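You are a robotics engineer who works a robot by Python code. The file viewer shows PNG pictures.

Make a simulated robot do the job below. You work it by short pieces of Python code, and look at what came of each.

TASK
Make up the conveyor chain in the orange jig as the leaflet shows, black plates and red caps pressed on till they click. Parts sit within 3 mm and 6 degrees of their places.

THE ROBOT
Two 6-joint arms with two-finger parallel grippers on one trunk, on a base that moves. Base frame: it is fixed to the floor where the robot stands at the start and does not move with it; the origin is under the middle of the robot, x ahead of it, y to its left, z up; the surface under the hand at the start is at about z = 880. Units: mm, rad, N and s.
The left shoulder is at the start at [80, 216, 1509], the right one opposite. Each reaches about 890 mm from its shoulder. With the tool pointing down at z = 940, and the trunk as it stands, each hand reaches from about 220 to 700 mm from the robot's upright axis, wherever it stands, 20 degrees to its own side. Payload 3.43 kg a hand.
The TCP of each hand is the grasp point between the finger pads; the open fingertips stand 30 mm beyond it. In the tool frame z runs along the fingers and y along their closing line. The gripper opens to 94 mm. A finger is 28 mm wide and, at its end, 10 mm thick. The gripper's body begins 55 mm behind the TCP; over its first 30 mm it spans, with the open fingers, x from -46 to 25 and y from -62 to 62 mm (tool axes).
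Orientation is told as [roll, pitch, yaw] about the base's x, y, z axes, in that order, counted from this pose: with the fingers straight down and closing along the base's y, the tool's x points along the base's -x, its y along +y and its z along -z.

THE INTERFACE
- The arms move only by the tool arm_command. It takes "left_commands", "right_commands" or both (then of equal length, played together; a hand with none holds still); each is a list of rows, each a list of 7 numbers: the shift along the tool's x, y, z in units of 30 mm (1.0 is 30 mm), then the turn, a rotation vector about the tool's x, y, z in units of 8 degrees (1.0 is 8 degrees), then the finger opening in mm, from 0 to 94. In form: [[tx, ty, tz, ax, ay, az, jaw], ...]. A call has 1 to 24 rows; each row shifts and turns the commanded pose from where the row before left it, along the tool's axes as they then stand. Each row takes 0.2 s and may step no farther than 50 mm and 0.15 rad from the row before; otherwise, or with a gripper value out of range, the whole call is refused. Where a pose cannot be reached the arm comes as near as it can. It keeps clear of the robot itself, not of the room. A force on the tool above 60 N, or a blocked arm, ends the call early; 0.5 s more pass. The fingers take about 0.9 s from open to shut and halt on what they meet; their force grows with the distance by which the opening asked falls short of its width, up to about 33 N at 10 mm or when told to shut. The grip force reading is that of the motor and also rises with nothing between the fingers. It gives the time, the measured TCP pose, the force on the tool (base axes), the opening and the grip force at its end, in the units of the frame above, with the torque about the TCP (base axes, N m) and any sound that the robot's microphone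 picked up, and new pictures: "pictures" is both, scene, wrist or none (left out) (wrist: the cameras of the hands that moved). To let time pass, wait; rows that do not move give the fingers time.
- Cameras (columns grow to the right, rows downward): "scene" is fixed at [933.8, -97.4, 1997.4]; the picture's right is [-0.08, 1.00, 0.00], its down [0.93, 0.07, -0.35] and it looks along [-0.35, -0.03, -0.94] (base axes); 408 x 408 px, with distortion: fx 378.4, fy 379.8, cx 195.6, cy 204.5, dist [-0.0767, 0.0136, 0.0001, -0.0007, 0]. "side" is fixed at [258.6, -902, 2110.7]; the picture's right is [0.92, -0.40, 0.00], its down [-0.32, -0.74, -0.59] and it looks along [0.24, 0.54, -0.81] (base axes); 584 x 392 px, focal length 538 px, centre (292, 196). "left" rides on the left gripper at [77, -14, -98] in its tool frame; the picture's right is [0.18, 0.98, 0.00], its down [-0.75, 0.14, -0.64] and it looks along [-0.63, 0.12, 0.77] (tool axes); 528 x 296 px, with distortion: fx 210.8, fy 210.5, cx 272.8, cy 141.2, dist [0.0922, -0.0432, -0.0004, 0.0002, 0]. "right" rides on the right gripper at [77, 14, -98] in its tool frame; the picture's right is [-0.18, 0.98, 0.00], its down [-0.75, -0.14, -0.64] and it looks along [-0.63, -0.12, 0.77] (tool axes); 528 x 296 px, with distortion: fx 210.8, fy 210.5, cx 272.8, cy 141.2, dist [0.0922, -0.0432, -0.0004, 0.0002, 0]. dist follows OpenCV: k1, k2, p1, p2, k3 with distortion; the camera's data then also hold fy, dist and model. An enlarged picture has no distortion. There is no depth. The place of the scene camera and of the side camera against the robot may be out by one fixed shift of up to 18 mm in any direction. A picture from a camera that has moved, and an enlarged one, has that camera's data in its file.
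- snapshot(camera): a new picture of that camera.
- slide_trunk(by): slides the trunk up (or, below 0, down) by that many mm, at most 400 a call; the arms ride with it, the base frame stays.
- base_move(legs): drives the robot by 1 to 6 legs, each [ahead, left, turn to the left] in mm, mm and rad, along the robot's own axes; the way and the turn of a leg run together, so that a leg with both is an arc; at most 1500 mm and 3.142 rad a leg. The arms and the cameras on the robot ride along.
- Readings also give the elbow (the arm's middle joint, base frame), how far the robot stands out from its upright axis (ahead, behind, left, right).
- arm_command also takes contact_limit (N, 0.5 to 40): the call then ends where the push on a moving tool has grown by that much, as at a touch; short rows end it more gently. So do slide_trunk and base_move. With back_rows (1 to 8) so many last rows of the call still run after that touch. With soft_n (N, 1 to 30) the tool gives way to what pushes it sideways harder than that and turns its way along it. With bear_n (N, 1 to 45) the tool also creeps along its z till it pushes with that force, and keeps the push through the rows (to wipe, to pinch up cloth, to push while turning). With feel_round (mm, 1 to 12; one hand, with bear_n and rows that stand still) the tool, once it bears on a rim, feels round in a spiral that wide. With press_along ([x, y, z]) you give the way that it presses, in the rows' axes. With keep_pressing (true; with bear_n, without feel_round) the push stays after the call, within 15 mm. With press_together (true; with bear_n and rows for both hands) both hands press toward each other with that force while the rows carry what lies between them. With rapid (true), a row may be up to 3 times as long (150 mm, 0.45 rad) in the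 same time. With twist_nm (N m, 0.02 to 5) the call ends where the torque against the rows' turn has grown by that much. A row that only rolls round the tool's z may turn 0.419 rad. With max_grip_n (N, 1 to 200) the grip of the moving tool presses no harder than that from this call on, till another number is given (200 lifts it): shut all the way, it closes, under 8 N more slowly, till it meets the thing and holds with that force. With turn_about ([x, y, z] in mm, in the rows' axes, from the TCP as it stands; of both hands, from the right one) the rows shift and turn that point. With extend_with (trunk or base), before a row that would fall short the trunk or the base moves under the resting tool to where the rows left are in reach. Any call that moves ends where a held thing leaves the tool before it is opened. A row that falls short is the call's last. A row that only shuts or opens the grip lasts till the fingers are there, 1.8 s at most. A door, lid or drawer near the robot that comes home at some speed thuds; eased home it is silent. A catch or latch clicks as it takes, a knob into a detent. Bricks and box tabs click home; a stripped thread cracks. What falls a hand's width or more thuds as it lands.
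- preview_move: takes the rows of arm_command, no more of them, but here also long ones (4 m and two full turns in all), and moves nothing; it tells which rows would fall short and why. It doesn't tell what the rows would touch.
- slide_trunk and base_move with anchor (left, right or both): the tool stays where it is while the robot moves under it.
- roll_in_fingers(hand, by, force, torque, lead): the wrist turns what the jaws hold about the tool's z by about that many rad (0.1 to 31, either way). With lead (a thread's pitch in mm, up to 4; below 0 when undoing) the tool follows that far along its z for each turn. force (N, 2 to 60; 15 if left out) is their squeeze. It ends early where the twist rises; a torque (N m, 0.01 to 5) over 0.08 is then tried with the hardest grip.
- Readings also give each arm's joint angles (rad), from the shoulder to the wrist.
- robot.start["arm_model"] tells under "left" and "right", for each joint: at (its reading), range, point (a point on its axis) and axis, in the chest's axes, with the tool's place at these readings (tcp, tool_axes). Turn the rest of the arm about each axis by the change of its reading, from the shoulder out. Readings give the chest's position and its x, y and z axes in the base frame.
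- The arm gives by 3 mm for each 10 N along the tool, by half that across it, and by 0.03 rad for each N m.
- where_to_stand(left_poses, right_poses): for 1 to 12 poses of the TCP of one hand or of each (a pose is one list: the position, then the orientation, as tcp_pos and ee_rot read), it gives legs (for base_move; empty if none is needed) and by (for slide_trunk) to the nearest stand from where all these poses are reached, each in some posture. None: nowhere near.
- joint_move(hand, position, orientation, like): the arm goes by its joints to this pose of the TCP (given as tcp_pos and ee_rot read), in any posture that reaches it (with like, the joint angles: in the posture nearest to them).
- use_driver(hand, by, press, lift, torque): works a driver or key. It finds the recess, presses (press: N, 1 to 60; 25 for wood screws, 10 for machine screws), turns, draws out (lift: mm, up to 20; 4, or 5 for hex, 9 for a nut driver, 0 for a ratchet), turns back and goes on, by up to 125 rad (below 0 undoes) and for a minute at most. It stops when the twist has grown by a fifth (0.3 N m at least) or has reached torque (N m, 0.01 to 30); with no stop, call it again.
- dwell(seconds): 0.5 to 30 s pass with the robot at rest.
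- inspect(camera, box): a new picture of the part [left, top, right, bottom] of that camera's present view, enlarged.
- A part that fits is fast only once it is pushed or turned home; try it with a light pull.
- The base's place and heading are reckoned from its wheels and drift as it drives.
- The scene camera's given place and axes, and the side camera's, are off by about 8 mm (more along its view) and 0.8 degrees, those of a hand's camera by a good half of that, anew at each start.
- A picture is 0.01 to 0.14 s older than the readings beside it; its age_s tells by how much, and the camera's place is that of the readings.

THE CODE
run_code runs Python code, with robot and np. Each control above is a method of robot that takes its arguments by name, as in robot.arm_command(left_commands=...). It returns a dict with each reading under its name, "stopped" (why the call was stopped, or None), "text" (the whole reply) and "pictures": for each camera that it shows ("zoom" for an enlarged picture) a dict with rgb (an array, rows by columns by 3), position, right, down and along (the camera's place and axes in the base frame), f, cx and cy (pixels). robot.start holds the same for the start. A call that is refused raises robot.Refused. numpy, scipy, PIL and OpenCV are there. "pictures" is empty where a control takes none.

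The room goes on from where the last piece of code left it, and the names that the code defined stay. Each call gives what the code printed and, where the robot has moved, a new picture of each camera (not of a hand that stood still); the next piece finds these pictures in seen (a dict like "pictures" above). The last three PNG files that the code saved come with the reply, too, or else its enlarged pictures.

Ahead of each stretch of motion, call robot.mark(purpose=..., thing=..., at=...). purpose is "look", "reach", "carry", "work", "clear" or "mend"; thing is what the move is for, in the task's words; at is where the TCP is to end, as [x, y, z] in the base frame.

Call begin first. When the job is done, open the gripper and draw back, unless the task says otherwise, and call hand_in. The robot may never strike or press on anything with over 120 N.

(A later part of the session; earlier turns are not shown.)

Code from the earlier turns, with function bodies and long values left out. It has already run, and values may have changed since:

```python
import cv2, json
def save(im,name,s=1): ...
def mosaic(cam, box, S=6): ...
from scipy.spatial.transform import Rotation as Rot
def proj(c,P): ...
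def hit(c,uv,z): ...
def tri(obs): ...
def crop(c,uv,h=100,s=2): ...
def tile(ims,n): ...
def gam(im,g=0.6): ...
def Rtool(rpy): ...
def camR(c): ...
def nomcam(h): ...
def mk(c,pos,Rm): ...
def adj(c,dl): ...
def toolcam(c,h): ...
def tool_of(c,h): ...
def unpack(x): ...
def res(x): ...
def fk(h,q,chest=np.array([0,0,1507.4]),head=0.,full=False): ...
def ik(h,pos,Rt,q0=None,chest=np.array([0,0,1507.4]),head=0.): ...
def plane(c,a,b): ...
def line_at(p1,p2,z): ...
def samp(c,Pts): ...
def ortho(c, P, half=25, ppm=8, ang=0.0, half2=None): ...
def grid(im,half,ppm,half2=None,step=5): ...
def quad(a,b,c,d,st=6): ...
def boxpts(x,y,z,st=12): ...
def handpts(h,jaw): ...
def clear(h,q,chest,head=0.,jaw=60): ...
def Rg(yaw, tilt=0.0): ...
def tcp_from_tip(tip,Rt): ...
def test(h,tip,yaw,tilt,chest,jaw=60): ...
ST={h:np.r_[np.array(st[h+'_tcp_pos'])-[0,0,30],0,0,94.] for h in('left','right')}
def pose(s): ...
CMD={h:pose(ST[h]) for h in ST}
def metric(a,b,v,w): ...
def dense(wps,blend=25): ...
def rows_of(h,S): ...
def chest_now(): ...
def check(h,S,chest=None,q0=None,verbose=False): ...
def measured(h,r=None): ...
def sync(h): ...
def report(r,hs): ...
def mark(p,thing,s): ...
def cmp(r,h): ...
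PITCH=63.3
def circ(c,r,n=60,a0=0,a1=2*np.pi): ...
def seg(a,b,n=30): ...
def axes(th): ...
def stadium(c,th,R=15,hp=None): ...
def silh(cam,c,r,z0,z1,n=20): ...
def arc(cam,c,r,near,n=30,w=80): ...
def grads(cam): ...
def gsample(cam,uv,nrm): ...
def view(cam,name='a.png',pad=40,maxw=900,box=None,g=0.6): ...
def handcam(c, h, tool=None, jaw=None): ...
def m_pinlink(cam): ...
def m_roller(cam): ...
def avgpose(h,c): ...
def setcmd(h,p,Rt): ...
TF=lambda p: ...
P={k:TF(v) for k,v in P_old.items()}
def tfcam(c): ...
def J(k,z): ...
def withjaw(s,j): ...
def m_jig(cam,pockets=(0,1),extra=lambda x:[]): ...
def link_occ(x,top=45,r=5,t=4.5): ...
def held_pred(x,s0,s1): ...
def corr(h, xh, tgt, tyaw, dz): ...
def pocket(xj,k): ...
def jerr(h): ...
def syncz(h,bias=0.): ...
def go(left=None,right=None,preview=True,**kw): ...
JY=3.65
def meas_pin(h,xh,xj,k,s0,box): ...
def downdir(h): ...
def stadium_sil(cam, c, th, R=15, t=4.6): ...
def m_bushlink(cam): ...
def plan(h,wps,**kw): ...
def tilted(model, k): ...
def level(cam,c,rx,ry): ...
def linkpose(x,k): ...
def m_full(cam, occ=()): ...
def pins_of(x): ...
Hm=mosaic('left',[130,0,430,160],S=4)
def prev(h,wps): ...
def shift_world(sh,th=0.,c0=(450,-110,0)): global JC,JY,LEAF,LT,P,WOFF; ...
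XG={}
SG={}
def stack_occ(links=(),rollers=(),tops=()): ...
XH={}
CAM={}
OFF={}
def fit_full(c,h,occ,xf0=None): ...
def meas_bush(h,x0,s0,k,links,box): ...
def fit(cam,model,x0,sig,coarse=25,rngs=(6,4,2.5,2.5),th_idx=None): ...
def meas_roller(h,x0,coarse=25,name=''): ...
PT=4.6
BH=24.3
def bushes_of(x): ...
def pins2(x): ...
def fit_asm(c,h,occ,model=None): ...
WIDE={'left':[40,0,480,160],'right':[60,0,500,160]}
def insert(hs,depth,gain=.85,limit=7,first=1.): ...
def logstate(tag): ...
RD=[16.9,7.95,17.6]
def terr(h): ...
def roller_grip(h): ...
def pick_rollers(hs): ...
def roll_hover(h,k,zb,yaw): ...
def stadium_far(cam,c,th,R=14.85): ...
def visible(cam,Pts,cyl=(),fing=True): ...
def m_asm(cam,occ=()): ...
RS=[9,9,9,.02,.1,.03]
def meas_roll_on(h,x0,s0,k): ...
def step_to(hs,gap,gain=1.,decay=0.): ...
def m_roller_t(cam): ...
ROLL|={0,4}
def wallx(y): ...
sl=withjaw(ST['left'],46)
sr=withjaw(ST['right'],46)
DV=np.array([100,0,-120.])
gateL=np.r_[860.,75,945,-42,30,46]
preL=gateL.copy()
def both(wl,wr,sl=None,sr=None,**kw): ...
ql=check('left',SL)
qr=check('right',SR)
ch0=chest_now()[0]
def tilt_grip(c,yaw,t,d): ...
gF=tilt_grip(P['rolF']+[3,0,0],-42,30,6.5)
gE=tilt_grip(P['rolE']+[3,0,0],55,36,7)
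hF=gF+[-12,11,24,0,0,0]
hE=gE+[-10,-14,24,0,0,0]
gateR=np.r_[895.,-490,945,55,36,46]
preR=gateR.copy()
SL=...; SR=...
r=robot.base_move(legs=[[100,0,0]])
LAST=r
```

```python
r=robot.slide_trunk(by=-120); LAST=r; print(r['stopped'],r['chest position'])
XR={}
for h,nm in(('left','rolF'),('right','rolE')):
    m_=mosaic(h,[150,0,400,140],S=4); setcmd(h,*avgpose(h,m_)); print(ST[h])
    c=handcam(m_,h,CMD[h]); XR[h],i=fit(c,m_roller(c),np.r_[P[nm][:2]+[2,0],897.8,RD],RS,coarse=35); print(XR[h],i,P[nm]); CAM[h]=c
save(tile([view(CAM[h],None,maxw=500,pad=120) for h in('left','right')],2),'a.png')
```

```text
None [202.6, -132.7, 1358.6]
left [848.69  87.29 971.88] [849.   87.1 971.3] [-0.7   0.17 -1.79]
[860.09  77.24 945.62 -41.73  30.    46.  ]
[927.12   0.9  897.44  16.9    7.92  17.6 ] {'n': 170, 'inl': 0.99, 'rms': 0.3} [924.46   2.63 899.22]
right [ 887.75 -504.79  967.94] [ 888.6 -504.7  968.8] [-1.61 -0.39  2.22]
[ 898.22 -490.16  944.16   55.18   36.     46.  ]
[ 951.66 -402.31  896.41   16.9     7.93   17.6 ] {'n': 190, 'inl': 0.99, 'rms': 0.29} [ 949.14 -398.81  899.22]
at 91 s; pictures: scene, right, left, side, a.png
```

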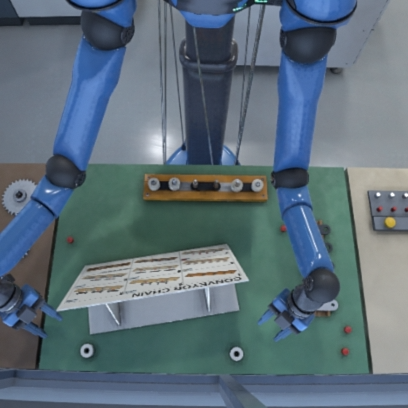

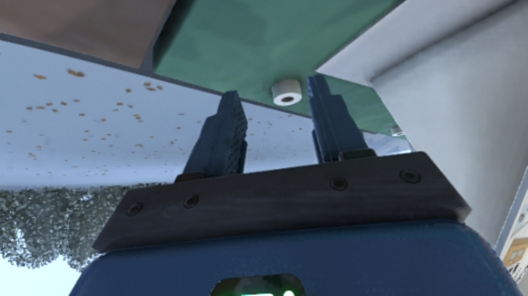

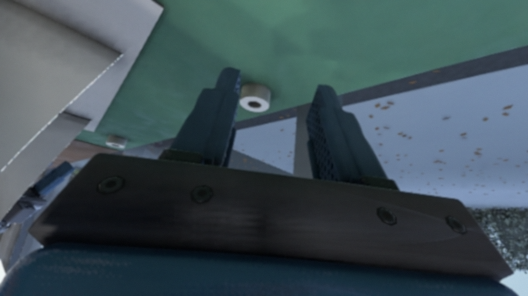

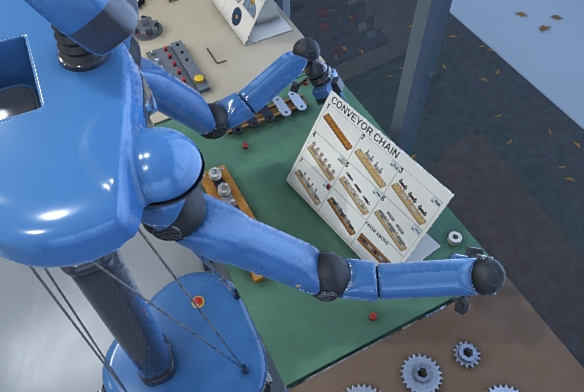

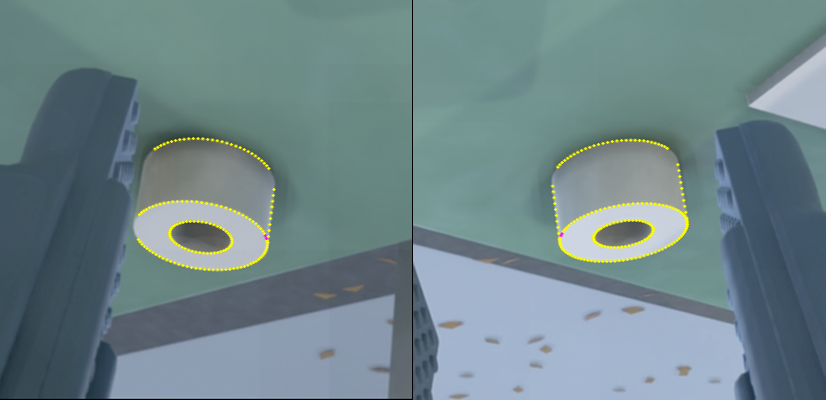

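```python
shift_world([2.0,-1.5])
gF=tilt_grip(XR['left'],ST['left'][3],30,6.5); gE=tilt_grip(XR['right'],ST['right'][3],36,7)
hF=gF+[-12,11,22,0,0,0]; hE=gE+[-10,-14,22,0,0,0]
SL,SR=both([hF],[hE],v=28); check('left',SL); check('right',SR)
mark('reach','the two rollers behind the leaflet',gE)
r=go(left=SL,right=SR,pictures='none')
for h in ST: XR[h]=meas_roller(h,XR[h],20)
G={}
for h,t,d in(('left',30,6.5),('right',36,7)):
    x=XR[h][:3]+.5*terr(h); G[h]=tilt_grip(x,ST[h][3],t,d); G[h][2]+=x[2]-897.8
SL,SR=both([G['left']],[G['right']],v=14); check('left',SL); check('right',SR)
r=go(left=np.vstack([SL,withjaw(G['left'],25),withjaw(G['left'],25)]),right=np.vstack([SR,withjaw(G['right'],25),withjaw(G['right'],25)]),pictures='none')
for h in ST:
    assert 31<r[h+'_opening']<36
    XG[h]=meas_roller(h,XR[h],16,'gripped'); SG[h]=ST[h].copy()
save(tile([view(CAM[h],None,maxw=400,pad=70) for h in('left','right')],2),'a.png')
```

```text
left 6 rows {'leaf': (53, 5), 'wall': (24, 5), 'low': (85, 5), 'tip': (26, 5), 'wire': (490, 0), '-err': (0, 5), 'pitch': (38, 0), 'elbow': (104, 0)}
right 6 rows {'leaf': (31, 4), 'wall': (24, 5), 'low': (70, 5), 'tip': (26, 5), 'wire': (589, 0), '-err': (0, 5), 'pitch': (42, 0), 'elbow': (73, 5)}
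left tip [922.3   5.7 911.8] meas-cmd [ 2.2 -2.  -0.7] [ 2. -2.  1.] F [-1.0, 1.2, -0.7] T [0.01, -0.01, 0.02] open 45.9 grip 0.0
right tip [ 947.  -413.4  913.3] meas-cmd [ 1.4 -2.9 -0.5] [ 4.  2. -2.] F [0.5, 0.6, 0.2] T [0.0, -0.03, 0.01] open 45.8 grip 0.0
t 92.8 chest [202.8, -132.8, 1358.6] stopped None ["left joints allow a turn about the tool's z of: [2.269, -3.665]", "right joints allow a turn about the tool's z of: [4.189, -1.571]"]
left  [926.45   1.69 898.42  16.9    8.    17.6 ] {'n': 190, 'inl': 0.98, 'rms': 0.37}
right  [ 951.06 -400.86  896.81   16.9     7.95   17.6 ] {'n': 190, 'inl': 0.98, 'rms': 0.39}
left 4 rows {'leaf': (46, 3), 'wall': (12, 3), 'low': (63, 3), 'tip': (5, 3), 'wire': (503, 0), '-err': (0, 3), 'pitch': (61, 0), 'elbow': (108, 3)}
right 4 rows {'leaf': (32, 3), 'wall': (13, 3), 'low': (47, 3), 'tip': (3, 3), 'wire': (598, 0), '-err': (0, 3), 'pitch': (64, 0), 'elbow': (52, 3)}
left tip [932.9  -3.7 890.2] meas-cmd [ 0.4 -0.2 -0.6] [ 2. -2.  1.] F [0.3, -0.5, 0.3] T [0.02, 0.03, 0.04] open 33.0 grip 25.8
right tip [ 955.6 -397.7  889.5] meas-cmd [-0.1 -1.1 -1. ] [-1.  3. -2.] F [0.2, -0.3, 0.7] T [0.01, 0.0, 0.02] open 32.9 grip 26.4
t 94.9 chest [202.7, -132.8, 1358.6] stopped None ["left joints allow a turn about the tool's z of: [2.269, -3.665]", "right joints allow a turn about the tool's z of: [4.363, -1.571]"]
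left gripped [926.96   1.13 899.6   16.9    8.03  17.6 ] {'n': 148, 'inl': 0.95, 'rms': 0.36}
right gripped [ 952.23 -401.17  898.27   16.9     7.97   17.6 ] {'n': 147, 'inl': 0.93, 'rms': 0.35}
at 95 s; pictures: scene, right, left, side, a.png
```

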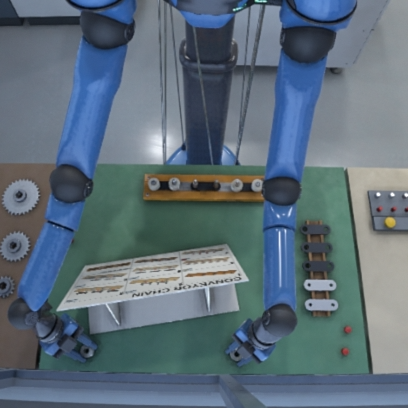

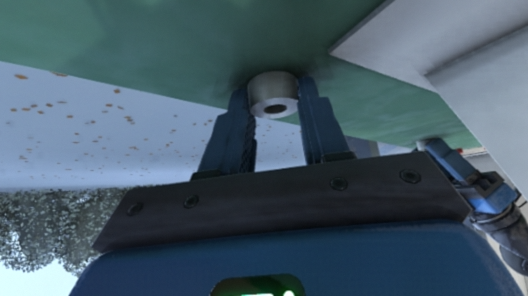

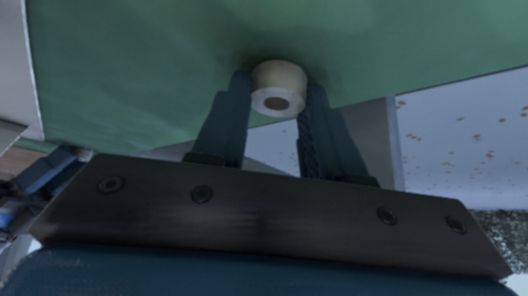

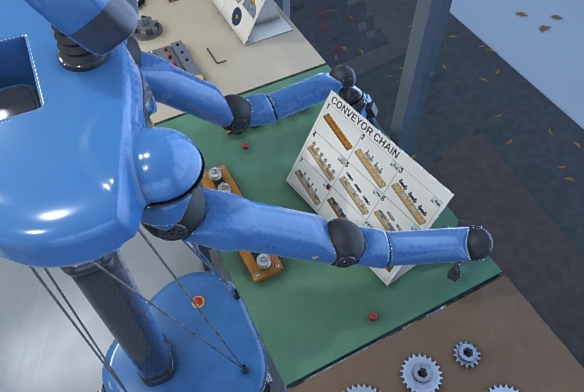

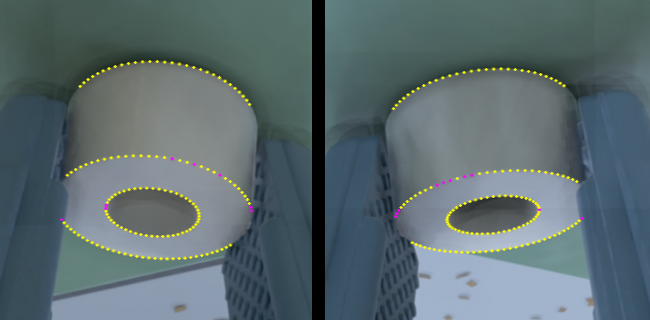

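```python
gl2=np.r_[845.,90,925,ST['left'][3:]]; gr2=np.r_[885.,-505,925,ST['right'][3:]]
SL,SR=both([ST['left']+[-10,9,18,0,0,0],gl2],[ST['right']+[-8,-12,18,0,0,0],gr2],v=32,blend=12); ql=check('left',SL); qr=check('right',SR)
ch0=chest_now()[0]
for dz in(60,120): check('left',np.array([gl2+[0,0,dz,0,0,0]]),ch0+[0,0,dz],ql); check('right',np.array([gr2+[0,0,dz,0,0,0]]),ch0+[0,0,dz],qr)
mark('carry','last two rollers out from behind the leaflet',gr2)
r=go(left=SL,right=SR,pictures='none')
r=robot.slide_trunk(by=120); LAST=r; print(r['stopped'],r['chest position'])
for h in ST:
    ST[h][2]+=120; CMD[h]=pose(ST[h]); print(h,terr(h))
hl=roll_hover('left',3,949,-35); wr=np.r_[545.,-330,975,45,36,25]
SL,SR=both([np.r_[720,120,1015,-38,30,25],np.r_[560,20,980,-35,30,25],hl+[0,0,14,0,0,0],hl],[np.r_[740,-520,1015,52,36,25],np.r_[620,-430,990,48,36,25],wr],blend=25); check('left',SL); check('right',SR)
print(robot.preview_move(left_commands=rows_of('left',SL),right_commands=rows_of('right',SR))['text'])
save(np.zeros((8,8,3)),'a.png')
```

```text
left 7 rows {'leaf': (48, 0), 'wall': (18, 0), 'low': (71, 0), 'tip': (13, 0), 'wire': (479, 6), '-err': (0, 6), 'pitch': (38, 6), 'elbow': (100, 6)}
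right 7 rows {'leaf': (34, 1), 'wall': (20, 0), 'low': (55, 0), 'tip': (12, 0), 'wire': (580, 6), '-err': (0, 6), 'pitch': (42, 6), 'elbow': (61, 0)}
left 1 rows {'leaf': (81, 0), 'wall': (95, 0), 'low': (153, 0), 'tip': (99, 0), 'wire': (491, 0), '-err': (0, 0), 'pitch': (38, 0), 'elbow': (100, 0)}
right 1 rows {'leaf': (71, 0), 'wall': (93, 0), 'low': (142, 0), 'tip': (98, 0), 'wire': (588, 0), '-err': (0, 0), 'pitch': (42, 0), 'elbow': (96, 0)}
left 1 rows {'leaf': (66, 0), 'wall': (95, 0), 'low': (213, 0), 'tip': (159, 0), 'wire': (504, 0), '-err': (0, 0), 'pitch': (38, 0), 'elbow': (100, 0)}
right 1 rows {'leaf': (75, 0), 'wall': (93, 0), 'low': (202, 0), 'tip': (158, 0), 'wire': (596, 0), '-err': (0, 0), 'pitch': (42, 0), 'elbow': (96, 0)}
left tip [843.8  88.1 922.8] meas-cmd [-1.3 -2.  -2.2] [ 2. -2.  1.] F [-0.1, 0.4, 0.6] T [0.0, 0.01, 0.0] open 33.0 grip 26.3
right tip [ 882.9 -504.1  923.8] meas-cmd [-2.   1.  -1.2] [-1.  3. -2.] F [-0.1, -0.3, -0.2] T [0.0, -0.01, -0.02] open 32.9 grip 25.5
t 96.9 chest [202.8, -132.8, 1358.6] stopped None ["left joints allow a turn about the tool's z of: [2.094, -3.665]", "right joints allow a turn about the tool's z of: [4.363, -1.571]"]
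None [203.0, -134.1, 1477.5]
left [-0.31 -0.79 -3.38]
right [-0.53  1.28 -4.17]
left 15 rows {'leaf': (67, 0), 'wall': (111, 0), 'low': (133, 14), 'tip': (72, 14), 'wire': (32, 14), '-err': (-13, 14), 'pitch': (33, 3), 'elbow': (11, 12)}
right 15 rows {'leaf': (63, 2), 'wall': (106, 0), 'low': (132, 14), 'tip': (88, 14), 'wire': (191, 14), '-err': (0, 14), 'pitch': (19, 6), 'elbow': (31, 14)}
left hand would fall short: row 14, 15 (row 14: joint 1 at its end (1 is at the shoulder); short by 11.0 mm and 0.0 rad; no clear posture reaches the last pose from here; it does with the base -100.0 mm ahead and 0.0 to the left; it does with the tool turned by [-0.017, 0.244, -0.087] rad about the base axes; with extend_with the robot looks for a place from which the rows are in reach)
right hand would fall short: row 13, 14, 15 (row 13: the arm would meet the robot's body; short by 32.0 mm and 0.017 rad; no clear posture reaches the last pose from here; it does with the base -71.0 mm ahead and 71.0 to the left; it does with the tool turned by [-0.244, 0.017, -0.105] rad about the base axes; with extend_with the robot looks for a place from which the rows are in reach)
at 99 s; pictures: scene, right, left, side, a.png
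```

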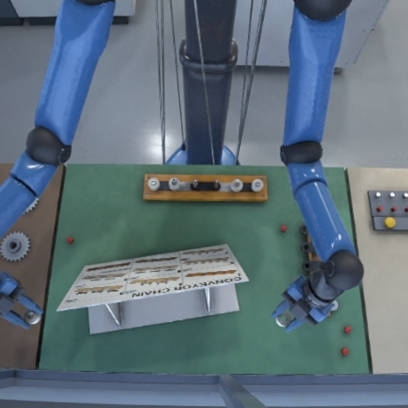

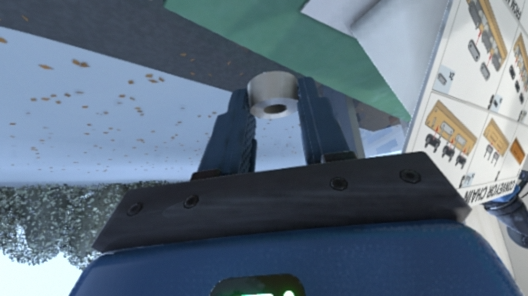

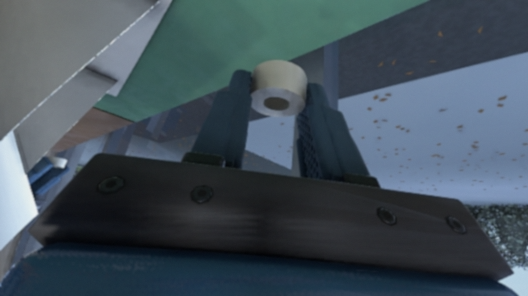

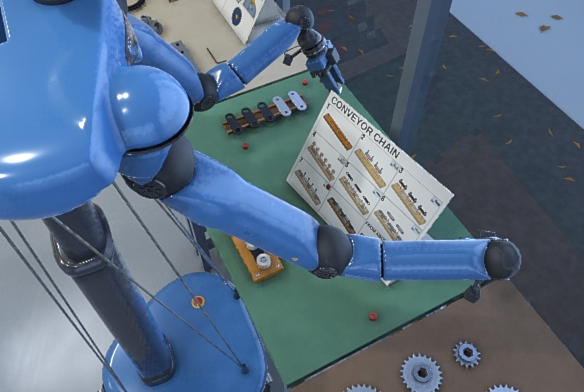

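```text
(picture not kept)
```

```python
def place_state(h,xg,sg,tgt,yaw,z):
    # hand state that puts the point xg (held at hand state sg) at tgt xy, height z, with hand yaw
    off=Rot.from_euler('z',yaw-sg[3],degrees=True).apply(np.array(xg[:3])-sg[:3]); s=np.array(sg,float); s[:3]=np.r_[tgt[:2],z]-off; s[3]=yaw; return s
def roll_hover(h,k,zb,yaw): return place_state(h,XG[h],SG[h],J(k,0),yaw,zb+17.6)
hl=roll_hover('left',3,951,-35); wr=np.r_[590.,-290,985,45,36,25]
SL,SR=both([np.r_[720,120,1015,-38,30,25],np.r_[560,10,985,-35,30,25],hl+[0,0,14,0,0,0],hl],[np.r_[740,-520,1015,52,36,25],np.r_[630,-400,995,48,36,25],wr],blend=25); check('left',SL); check('right',SR)
mark('carry','white roller onto its bush',hl)
r=go(left=SL,right=SR,pictures='none')
K={'left':3,'right':2}
OFF['left']=meas_roll_on('left',XG['left'],SG['left'],3)
view(CAM['left'],maxw=1100)
```

```text
left 14 rows {'leaf': (67, 0), 'wall': (110, 0), 'low': (132, 13), 'tip': (74, 13), 'wire': (61, 13), '-err': (0, 13), 'pitch': (33, 3), 'elbow': (19, 11)}
right 14 rows {'leaf': (64, 2), 'wall': (107, 0), 'low': (142, 13), 'tip': (98, 13), 'wire': (220, 13), '-err': (0, 13), 'pitch': (20, 5), 'elbow': (34, 13)}
left tip [453.6 -89.3 959.8] meas-cmd [-1.5 -0.9 -0.1] [-4. -3.  5.] F [0.3, 0.4, 0.6] T [0.0, -0.02, 0.0] open 33.0 grip 26.2
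right tip [ 589.3 -287.8  985.2] meas-cmd [-0.6  2.3  0.2] [-2.  0.  1.] F [-0.4, 0.4, 0.9] T [0.01, 0.02, -0.02] open 32.9 grip 26.6
t 102.2 chest [202.4, -133.3, 1478.3] stopped None ["left joints allow a turn about the tool's z of: [3.316, -2.618]", "right joints allow a turn about the tool's z of: [3.84, -2.094]"]
left held [449.11 -84.4  968.47] {'n': 147, 'inl': 0.97, 'rms': 0.33} vs grip [ 0.13 -0.08 -0.13]
  asm [ 452.24 -114.47  898.1     3.17    2.88   -0.37   -0.01   -0.08    0.32   -0.     -0.37   -0.12   -0.15    0.31    0.39] {'n': 496, 'inl': 0.79, 'rms': 0.49}
  bush top - roller bottom [  1.13   1.31 -23.85] track err [-1.47 -0.91 -0.06]
at 102 s; pictures: scene, right, left, side, a.png
```

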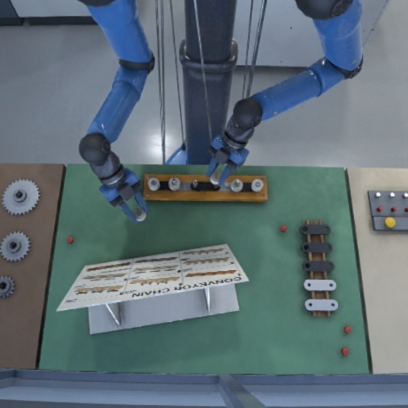

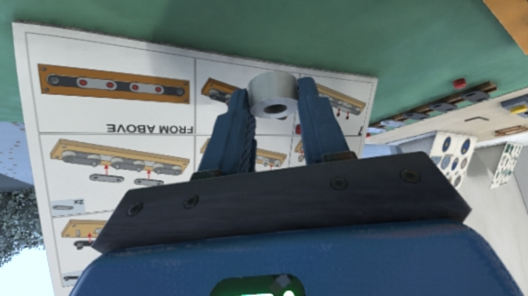

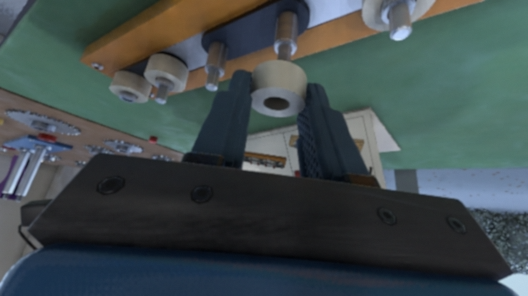

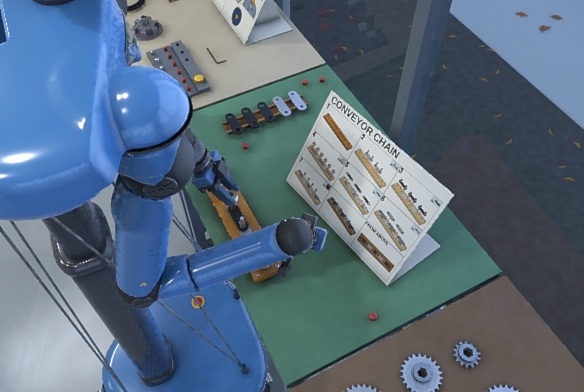

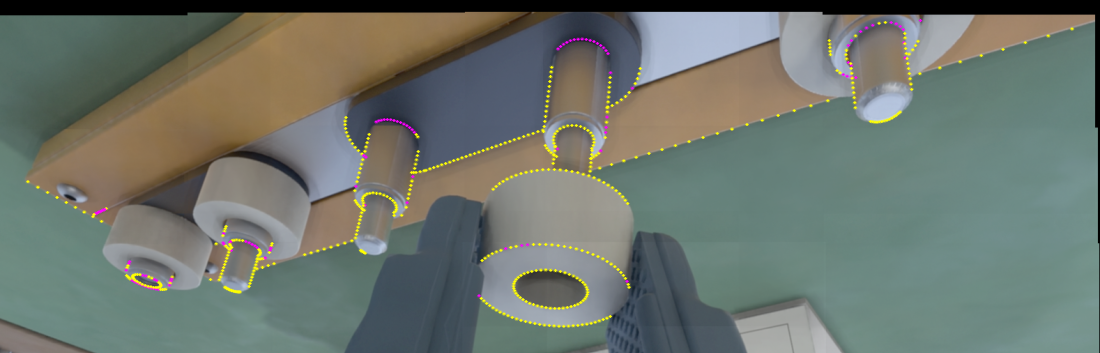

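```python
def finish_roller(h,k):
    S0=step_to([h],2.5,decay=.5); OFF[h]=meas_roll_on(h,XH[h],S0[h],k)
    if np.abs(OFF[h][:2]).max()>1.2:
        S0=step_to([h],1.6,gain=.9); OFF[h]=meas_roll_on(h,XH[h],S0[h],k)
    if np.abs(OFF[h][:2]).max()<1.2: return insert([h],BH+0.3,gain=.9,limit=8,first=.6)
r=finish_roller('left',3)
save(gam(mosaic('left',[180,20,380,150],S=2.5)['rgb']),'a.png')
```

```text
left tip [453.3 -87.2 936.9] meas-cmd [-2.2  0.3 -1.6] [-4. -3.  5.] F [0.3, 0.0, 1.0] T [-0.01, 0.01, 0.0] open 33.0 grip 26.8
t 103.4 chest [202.5, -133.0, 1478.3] stopped None ["left joints allow a turn about the tool's z of: [3.316, -2.618]"]
left held [449.49 -83.56 947.13] {'n': 147, 'inl': 0.97, 'rms': 0.41} vs grip [ 0.11 -0.1  -0.13]
  asm [ 453.   -114.89  899.61    3.01    2.57    0.37   -0.02   -0.02    0.52   -0.28   -0.06   -0.3     0.04    0.35    0.24] {'n': 353, 'inl': 0.78, 'rms': 0.52}
  bush top - roller bottom [ 2.04 -0.13 -0.99] track err [-2.16  0.33 -1.61]
left tip [456.1 -87.2 938.1] meas-cmd [-1.2  0.4 -1. ] [-3. -1.  5.] F [-0.4, 0.2, -0.7] T [-0.01, 0.03, -0.02] open 33.0 grip 26.3
t 104.0 chest [202.4, -133.1, 1478.3] stopped None ["left joints allow a turn about the tool's z of: [3.316, -2.618]"]
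left held [451.34 -83.69 947.72] {'n': 147, 'inl': 0.98, 'rms': 0.42} vs grip [ 0.13 -0.12 -0.14]
  asm [ 453.03 -115.02  899.37    2.99    3.08   -0.05   -0.03   -0.02    0.55   -0.29   -0.07   -0.34    0.05    0.36    0.21] {'n': 359, 'inl': 0.8, 'rms': 0.51}
  bush top - roller bottom [ 0.24 -0.15 -1.82] track err [-1.2   0.45 -1.02]
left tip [456.6 -89.2 912.4] meas-cmd [-0.9 -1.4 -0.3] [-3. -4.  6.] F [-0.4, 0.3, 1.9] T [0.0, 0.0, 0.04] open 33.0 grip 26.9
t 106.1 chest [202.5, -133.3, 1478.3] stopped None ["left joints allow a turn about the tool's z of: [3.316, -2.618]"]
below target top: {'left': np.float64(24.6)}
at 106 s; pictures: scene, left, side, a.png
```

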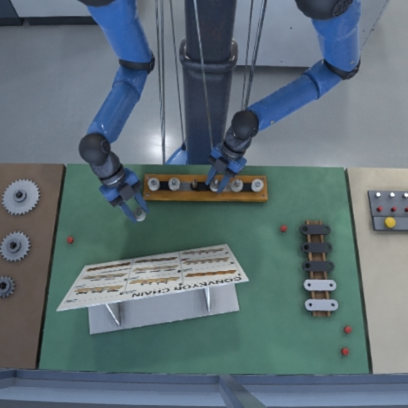

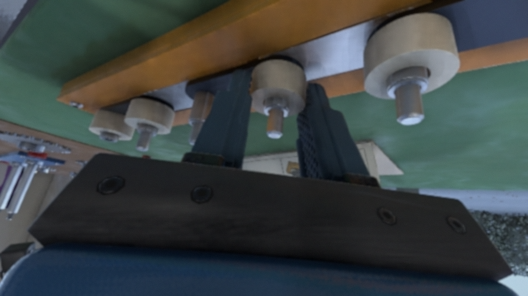

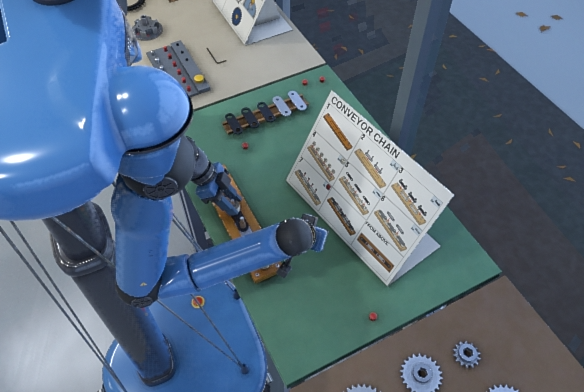

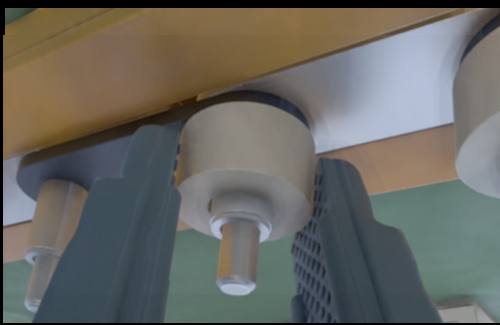

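```python
ROLL|={3}
sl=withjaw(ST['left'],44)
mark('clear','let go of the roller',sl)
r=go(left=[sl],pictures='none')
def pc_(n): return (P[n+'a']+P[n+'b'])/2
hl=np.r_[pc_('b1')[:2],915,-86.7,0,44]; hr=roll_hover('right',2,951,45)
SL,SR=both([np.r_[sl[:2],965,sl[3:]],np.r_[520,30,968,-55,15,44],np.r_[hl[0],hl[1]-15,945,hl[3:]],hl],[np.r_[540,-215,985,45,36,25],hr+[0,0,16,0,0,0],hr],blend=20); check('left',SL); check('right',SR)
mark('carry','last white roller onto its bush (right); reach for a black plate (left)',hr)
r=go(left=SL,right=SR,pictures='none')
OFF['right']=meas_roll_on('right',XG['right'],SG['right'],2)
view(CAM['right'],maxw=1000)
```

```text
left tip [456.7 -89.1 911.9] meas-cmd [-0.8 -1.3 -0.8] [-3. -4.  6.] F [0.7, 0.3, -0.8] T [0.03, -0.03, -0.02] open 44.1 grip 0.0
t 107.0 chest [202.4, -133.0, 1478.3] stopped None ["left joints allow a turn about the tool's z of: [3.316, -2.618]"]
left 12 rows {'leaf': (126, 4), 'wall': (337, 11), 'low': (101, 0), 'tip': (36, 11), 'wire': (57, 0), '-err': (0, 11), 'pitch': (9, 8), 'elbow': (21, 2)}
right 12 rows {'leaf': (118, 0), 'wall': (386, 0), 'low': (117, 11), 'tip': (74, 11), 'wire': (63, 11), '-err': (0, 11), 'pitch': (57, 0), 'elbow': (23, 8)}
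left tip [560.5 222.4 913.8] meas-cmd [-1.7  1.5 -1.2] [-0.  5. -3.] F [0.8, 0.3, 0.0] T [-0.01, -0.02, 0.02] open 44.1 grip 0.1
right tip [ 456.  -141.4  960.2] meas-cmd [-1.3  2.1 -0.6] [1. 0. 1.] F [0.6, -0.7, -0.3] T [0.0, -0.05, -0.03] open 32.9 grip 26.4
t 109.9 chest [202.5, -132.9, 1478.3] stopped None ["left joints allow a turn about the tool's z of: [0.873, -4.887]", "right joints allow a turn about the tool's z of: [2.793, -3.142]"]
right held [ 453.06 -147.39  968.49] {'n': 147, 'inl': 0.93, 'rms': 0.3} vs grip [ 0.04  0.09 -0.11]
  asm [ 451.76 -117.15  898.94    3.36    0.02   -2.11    0.28   -0.16    0.2    -0.2     0.09   -0.38   -0.06   -0.12    0.07] {'n': 463, 'inl': 0.79, 'rms': 0.5}
  bush top - roller bottom [  0.36  -1.51 -23.1 ] track err [-1.34  2.12 -0.6 ]
at 110 s; pictures: scene, right, left, side, a.png
```

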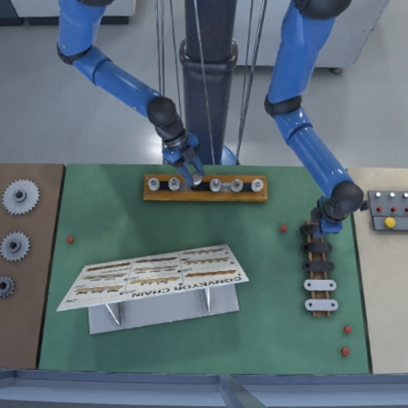

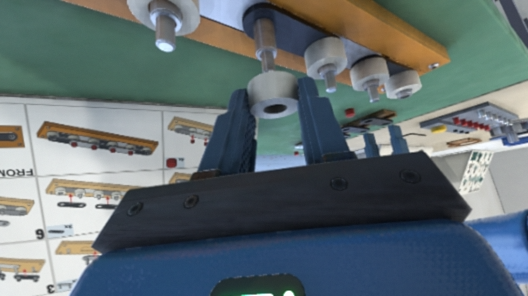

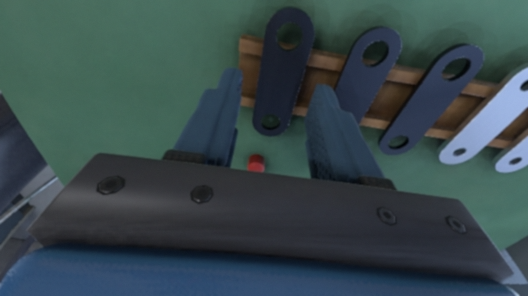

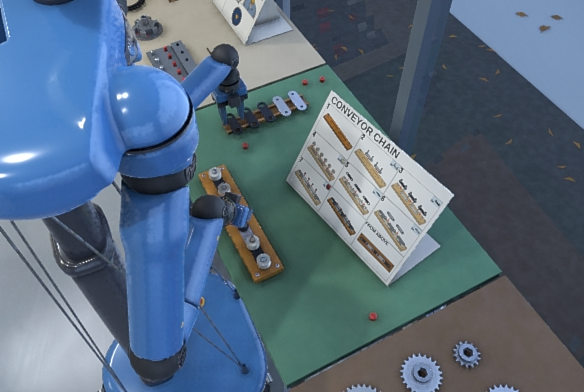

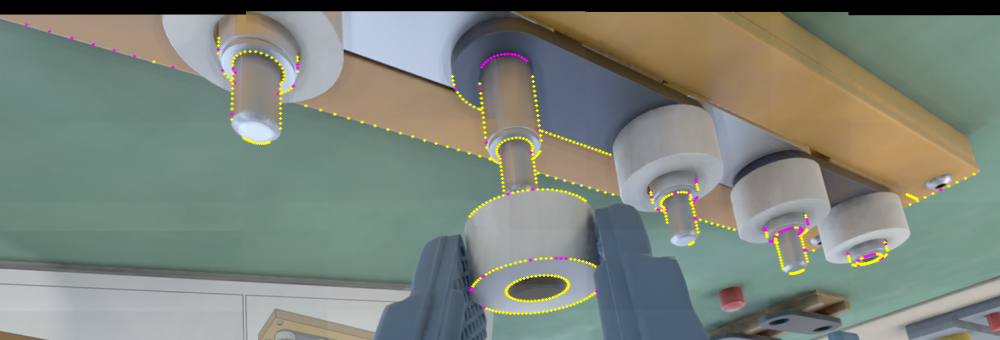

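```python
r=finish_roller('right',2)
save(gam(mosaic('right',[180,20,380,150],S=2.5)['rgb']),'a.png')
```

```text
right tip [ 458.  -141.   938.6] meas-cmd [ 1.1  3.1 -1.6] [-2. -0.  2.] F [-0.5, 0.6, 0.3] T [0.03, 0.03, 0.02] open 32.9 grip 25.9
t 111.1 chest [202.6, -133.0, 1478.3] stopped None ["right joints allow a turn about the tool's z of: [2.793, -3.142]"]
right held [ 452.74 -147.84  947.89] {'n': 147, 'inl': 0.95, 'rms': 0.32} vs grip [ 0.04  0.1  -0.11]
  asm [ 450.67 -118.2   899.57    3.48    1.26   -1.32    0.06   -0.08    0.42    0.14    0.17   -0.05   -0.01   -0.13    0.05] {'n': 355, 'inl': 0.84, 'rms': 0.54}
  bush top - roller bottom [-0.03 -1.79 -1.91] track err [ 1.07  3.07 -1.6 ]
right tip [ 457.  -143.7  938.3] meas-cmd [ 0.1  1.9 -1.6] [-1.  2.  1.] F [0.0, 0.1, 0.1] T [0.01, 0.0, -0.03] open 32.9 grip 26.1
t 111.7 chest [202.5, -133.1, 1478.3] stopped None ["right joints allow a turn about the tool's z of: [2.793, -3.142]"]
right held [ 452.73 -149.46  947.57] {'n': 147, 'inl': 0.93, 'rms': 0.32} vs grip [ 0.05  0.09 -0.12]
  asm [ 451.48 -117.65  899.87    3.56    1.42   -1.67    0.02   -0.12    0.41    0.16    0.16   -0.03   -0.02   -0.12    0.07] {'n': 350, 'inl': 0.84, 'rms': 0.56}
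  bush top - roller bottom [ 0.82  0.4  -1.3 ] track err [ 0.1   1.89 -1.59]
right tip [ 457.4 -142.7  935.6] meas-cmd [-0.2  2.5 21.6] [-1.  1.  3.] F [0.0, -0.4, 0.4] T [-0.01, -0.05, 0.01] open 32.9 grip 26.5
t 113.1 chest [202.6, -133.0, 1478.2] stopped stopped in row 5 (right hand): the force on the tool changed by as much as was asked; the commanded pose now lies on the row's line, as far along as the tool got ["right joints allow a turn about the tool's z of: [2.793, -3.142]", "stopped in row 5 (right hand): the force on the tool changed by as much as was asked; the commanded pose now lies on the row's line, as far along as the tool got"]
below target top: {'right': np.float64(3.0)}
at 113 s; pictures: scene, right, side, a.png
```

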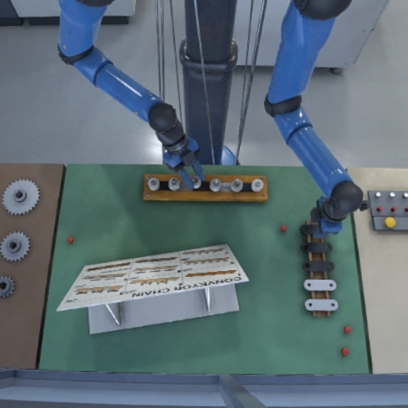

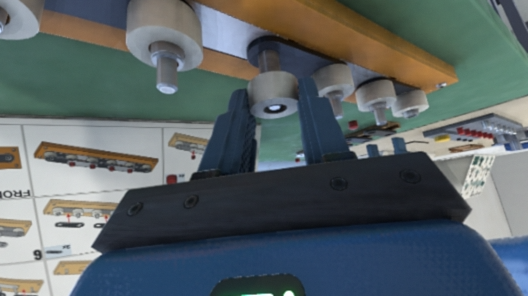

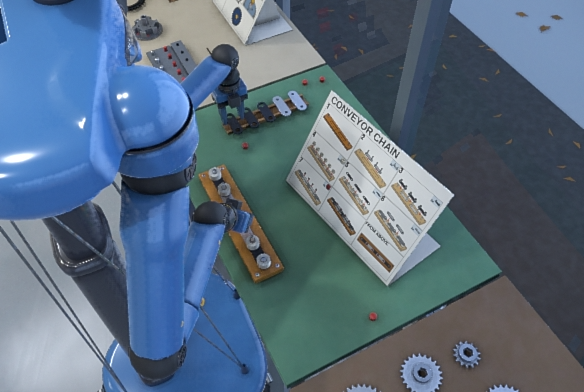

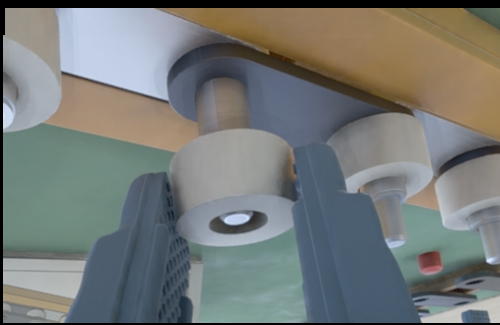

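```python
def probe_roller(h,k):
    c=handcam(mosaic(h,WIDE[h],S=4),h,CMD[h]); y,d=held_pred(XG[h],SG[h],ST[h])
    xh,i=fit(c,m_roller_t(c),np.r_[y[:3],RD,0,0],[9,9,9,.02,.1,.03,300,300],coarse=12,rngs=(12,8,5,3,2.5)); print(h,xh,i,xh[:3]-y[:3])
    xf,i=fit_asm(c,h,[(xh[0],xh[1],18.8,xh[2]-19.2,xh[2]+1.5)]); b=bushes_of(xf)[0][k]
    Rm=Rot.from_rotvec([xh[6]/1000,xh[7]/1000,0]).as_matrix(); bot=xh[:3]+Rm@[0,0,-17.6]
    print('  bush top - bottom centre',b+[0,0,BH]-bot,i,xf[:6]); OFF[h]=b+[0,0,BH]-bot; XH[h]=xh
    uv=proj(c,xh[:3])[0]; view(c,maxw=600,box=[uv[0]-170,uv[1]-260,uv[0]+170,uv[1]+80])
probe_roller('right',2)
```

```text
right [ 453.42 -149.14  943.29   16.9     7.97   17.6    -3.75   -0.15] {'n': 147, 'inl': 0.95, 'rms': 0.29} [ 0.01  0.05 -0.09]
  bush top - bottom centre [ 0.5  -0.17  1.53] {'n': 341, 'inl': 0.8, 'rms': 0.52} [ 451.8  -118.03  898.32    3.49    1.75   -1.88]
at 113 s; pictures: a.png
```

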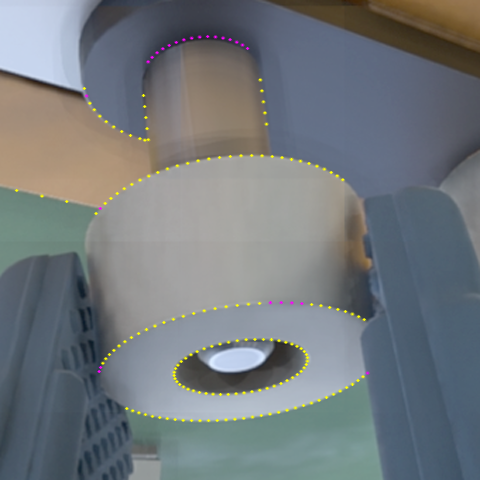

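```python
h='right'; o=OFF[h]; s1=ST[h]+[o[0],o[1],0,0,0,0]; s2=s1.copy(); s2[2]=ST[h][2]+o[2]-BH-0.0
S=np.vstack([s1,s1-[0,0,1.5,0,0,0],np.linspace(s1-[0,0,3.5,0,0,0],s2,6)])
r=go(right=S,contact_limit=8,pictures='none')
if r['stopped']: syncz(h)
print(ST[h][2]-s2[2])
save(gam(mosaic('right',[180,20,380,150],S=2.5)['rgb']),'a.png')
```

```text
right tip [ 457.1 -143.5  914.4] meas-cmd [-1.   1.9  1.6] [1. 0. 3.] F [1.2, 1.5, 3.4] T [0.0, 0.0, 0.04] open 32.9 grip 26.1
t 115.2 chest [202.3, -133.1, 1478.4] stopped None ["right joints allow a turn about the tool's z of: [2.793, -3.142]"]
0.0
at 115 s; pictures: scene, right, side, a.png
```

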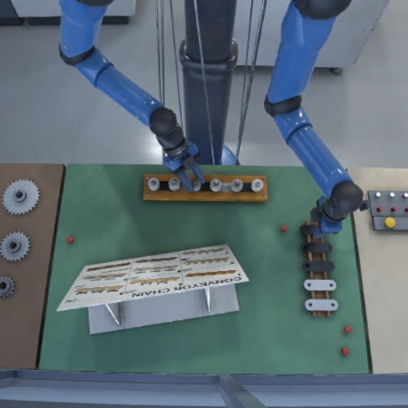

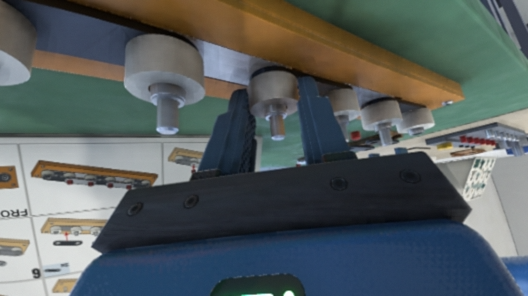

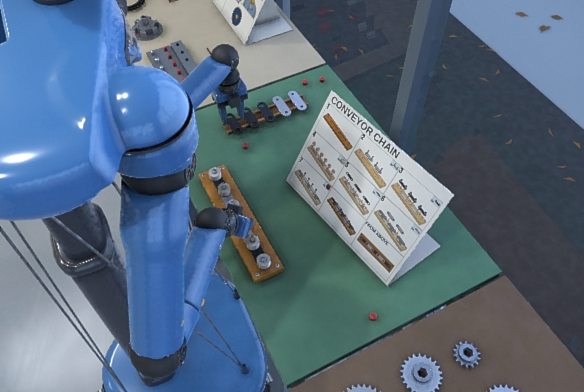

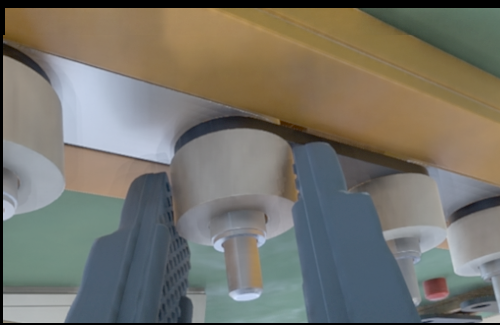

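```python
ROLL|={2}
sr=withjaw(ST['right'],44)
mark('clear','let go of the roller',sr)
r=go(right=[sr],pictures='none')
hr=np.r_[P['capA'][:2],915,0,0,34]
SR=plan('right',[np.r_[sr[:2],966,sr[3:]],np.r_[560,-290,975,25,15,44],np.r_[625,-470,950,0,0,34],hr],blend=20); check('right',SR)
mark('reach','red cap on the right',hr)
r=go(right=SR,pictures='none')
def m_plate(cam):
    masks={}
    def m(x):
        c=np.array(x[:3]); u,v=axes(x[3]); st_=stadium(c,x[3],x[4])
        return st_+[circ(c+s*u*PITCH/2,x[5],60) for s in(1,-1)],[]
    return m
def m_rack(cam,occ):
    def m(x):
        c=np.array(x[:3]); u,v=axes(x[3])
        return [seg(c+u*s*a-v*25,c+u*s*a+v*100,80) for s in(1,-1) for a in x[4:6]],list(occ)
    return m
PB={'left':[130,0,440,170]}
h='left'; c=handcam(mosaic(h,PB[h],S=4),h,CMD[h])
xp,i=fit(c,m_plate(c),[*pc_('b1')[:2],897.5,3.3,14.9,7.8],[9,9,9,5,.1,.2],th_idx=3); print(xp,i)
xp2,i=fit(c,m_plate(c),[*pc_('b2')[:2]+xp[:2]-pc_('b1')[:2],xp[2],3.3,14.9,7.8],[9,9,9,5,.1,.2],th_idx=3,coarse=10); print(xp2,i)
xr,i=fit(c,m_rack(c,link_occ(xp,0)+link_occ(xp2,0)+link_occ([*(2*xp2[:3]-xp[:3]),xp[3]],0)),[xp[0],xp[1],xp[2]-4.6,3.4,15.3,23.3],[.01,3,.01,2,2,2],coarse=0,rngs=(10,7,4,2.5)); print(xr,i,terr(h))
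view(c,maxw=900)
```

```text
right tip [ 457.8 -142.5  912.1] meas-cmd [-0.3  2.9 -0.7] [1. 0. 3.] F [0.3, 0.1, -0.3] T [0.0, -0.02, 0.0] open 43.6 grip 0.1
t 116.0 chest [202.6, -133.0, 1478.3] stopped None ["right joints allow a turn about the tool's z of: [2.793, -3.142]"]
right 13 rows {'leaf': (73, 12), 'wall': (296, 12), 'low': (86, 0), 'tip': (36, 12), 'wire': (60, 0), '-err': (0, 12), 'pitch': (13, 9), 'elbow': (23, 3)}
right tip [ 650.  -503.7  914.1] meas-cmd [ 0.8  1.3 -0.9] [0. 3. 0.] F [-0.3, 0.6, 0.5] T [-0.03, 0.0, -0.03] open 33.8 grip 0.1
t 118.9 chest [202.7, -133.1, 1478.3] stopped None ["right joints allow a turn about the tool's z of: [3.316, -2.618]"]
[564.26 221.38 897.97   3.22  14.97   7.79] {'n': 260, 'inl': 0.82, 'rms': 0.46}
[618.76 224.54 898.71   3.21  14.9    7.81] {'n': 137, 'inl': 0.88, 'rms': 0.35}
[564.26 221.57 893.37   3.01  16.1   23.67] {'n': 109, 'inl': 0.99, 'rms': 0.3} [-1.56  1.04 -1.2 ]
at 119 s; pictures: scene, right, side, a.png
```

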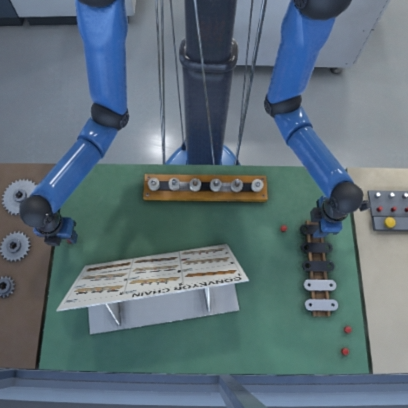

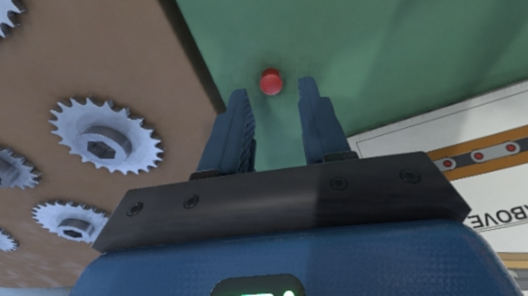

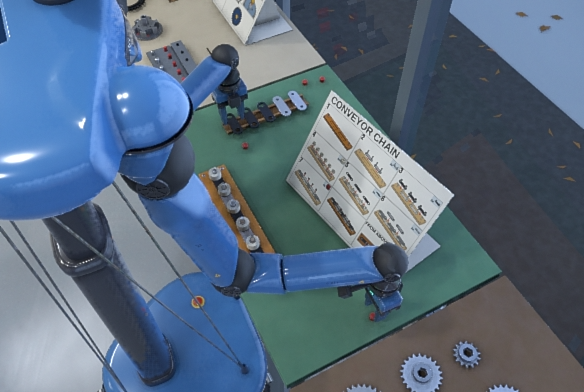

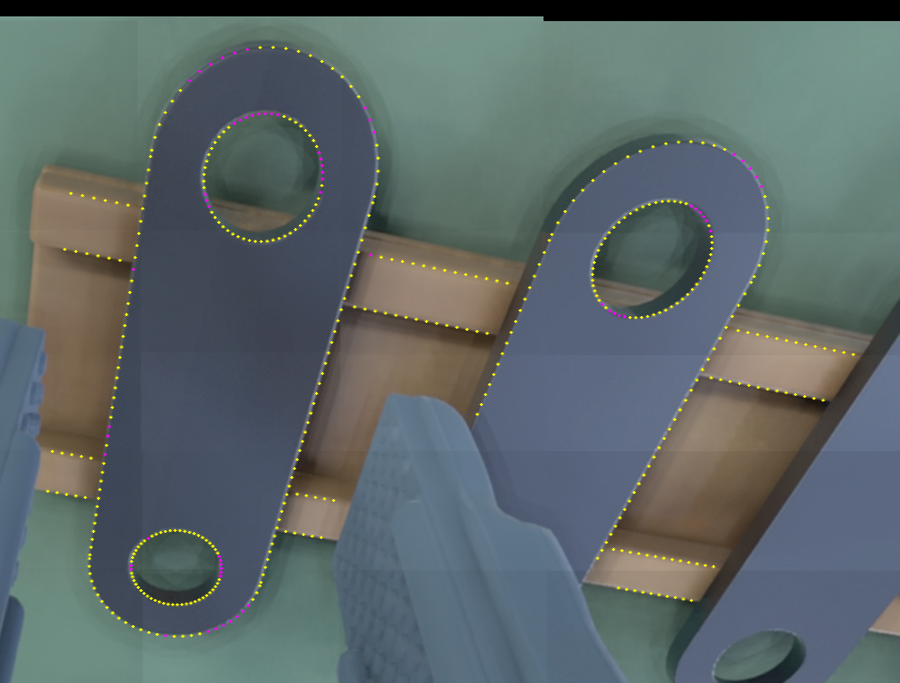

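```python
PS=[9,9,9,5,.05,.05]
def pick_plate(h,xp,rh,name):
    x=np.array(xp); x[:3]+=.5*terr(h)
    g=np.r_[x[:2],x[2]-8.3,x[3]-90,0,44]
    S=np.vstack([np.r_[g[:2],ST[h][2]-5,g[3:]],np.linspace(np.r_[g[:2],ST[h][2]-10,g[3:]],g,4)])
    mark('reach',name,g)
    r=go(**{h:S},contact_limit=6,pictures='none'); assert not r['stopped']
    r=go(**{h:[withjaw(g,19),withjaw(g,19)]},pictures='none'); assert 26<r[h+'_opening']<32
    c=handcam(mosaic(h,PB[h],S=4),h,CMD[h]); XG[h],i=fit(c,m_plate(c),np.r_[xp[:4],14.93,rh],PS,coarse=16); SG[h]=ST[h].copy(); print('gripped',XG[h],i,XG[h][:3]-ST[h][:3]); CAM[h]=c
pick_plate('left',xp,7.8,'first black plate')
def plate_hover(h,k,zb):
    yaw=SG[h][3]+JY-XG[h][3]; return place_state(h,XG[h],SG[h],J(k,0),yaw,zb+PT)
JY=3.4; JC=np.array([452.0,-115.0,898.8])
hv=plate_hover('left',.5,949); s=ST['left'].copy()
S=plan('left',[s+[0,0,45,0,0,0],np.r_[520,0,962,hv[3:]],np.r_[hv[:2],960,hv[3:]],hv],blend=25); check('left',S)
mark('carry','black plate onto the right bush pair',hv)
r=go(left=S,pictures='none')
Hm=mosaic('left',[100,0,460,180],S=4); save(tile([view(CAM['left'],None,maxw=600),cv2.resize(gam(Hm['rgb']),None,fx=.66,fy=.66)],2),'a.png')
```

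```text
left tip [562.2 223.4 888.2] meas-cmd [-1.1  1.5 -0.9] [1. 5. 1.] F [-0.1, -0.2, -0.2] T [0.0, 0.02, -0.04] open 44.1 grip 0.0
t 120.3 chest [202.6, -133.1, 1478.3] stopped None ["left joints allow a turn about the tool's z of: [0.873, -4.887]"]
left tip [562.4 223.4 888. ] meas-cmd [-0.9  1.5 -1.1] [1. 5. 1.] F [0.0, 0.4, -0.1] T [0.0, -0.02, 0.0] open 29.6 grip 33.5
t 121.3 chest [202.6, -133.1, 1478.3] stopped None ["left joints allow a turn about the tool's z of: [0.873, -4.887]"]
gripped [563.57 221.41 898.29   3.43  14.94   7.8 ] {'n': 208, 'inl': 0.82, 'rms': 0.53} [ 0.08 -0.49  9.22]
left 15 rows {'leaf': (113, 6), 'wall': (336, 0), 'low': (111, 0), 'tip': (26, 0), 'wire': (118, 11), '-err': (0, 14), 'pitch': (6, 9), 'elbow': (37, 6)}
Traceback (most recent call last):
  File "code69", line 18, in <module>
    r=go(left=S,pictures='none')
  File "code28", line 9, in go
    if 'fall short' in t: raise RuntimeError(t)
                          ^^^^^^^^^^^^^^^^^^^^^
RuntimeError: left hand would fall short: row 14, 15 (row 14: the arm would meet the robot's body; short by 13.0 mm and 0.0 rad; no clear posture reaches the last pose from here; it does with the base -100.0 mm ahead and 0.0 to the left; it does with the tool turned by [-0.017, 0.262, 0.0] rad about the base axes; with extend_with the robot looks for a place from which the rows are in reach)
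at 121 s; pictures: scene, left, side, 1240_zoom.png, 1241_zoom.png, 1242_zoom.png
```

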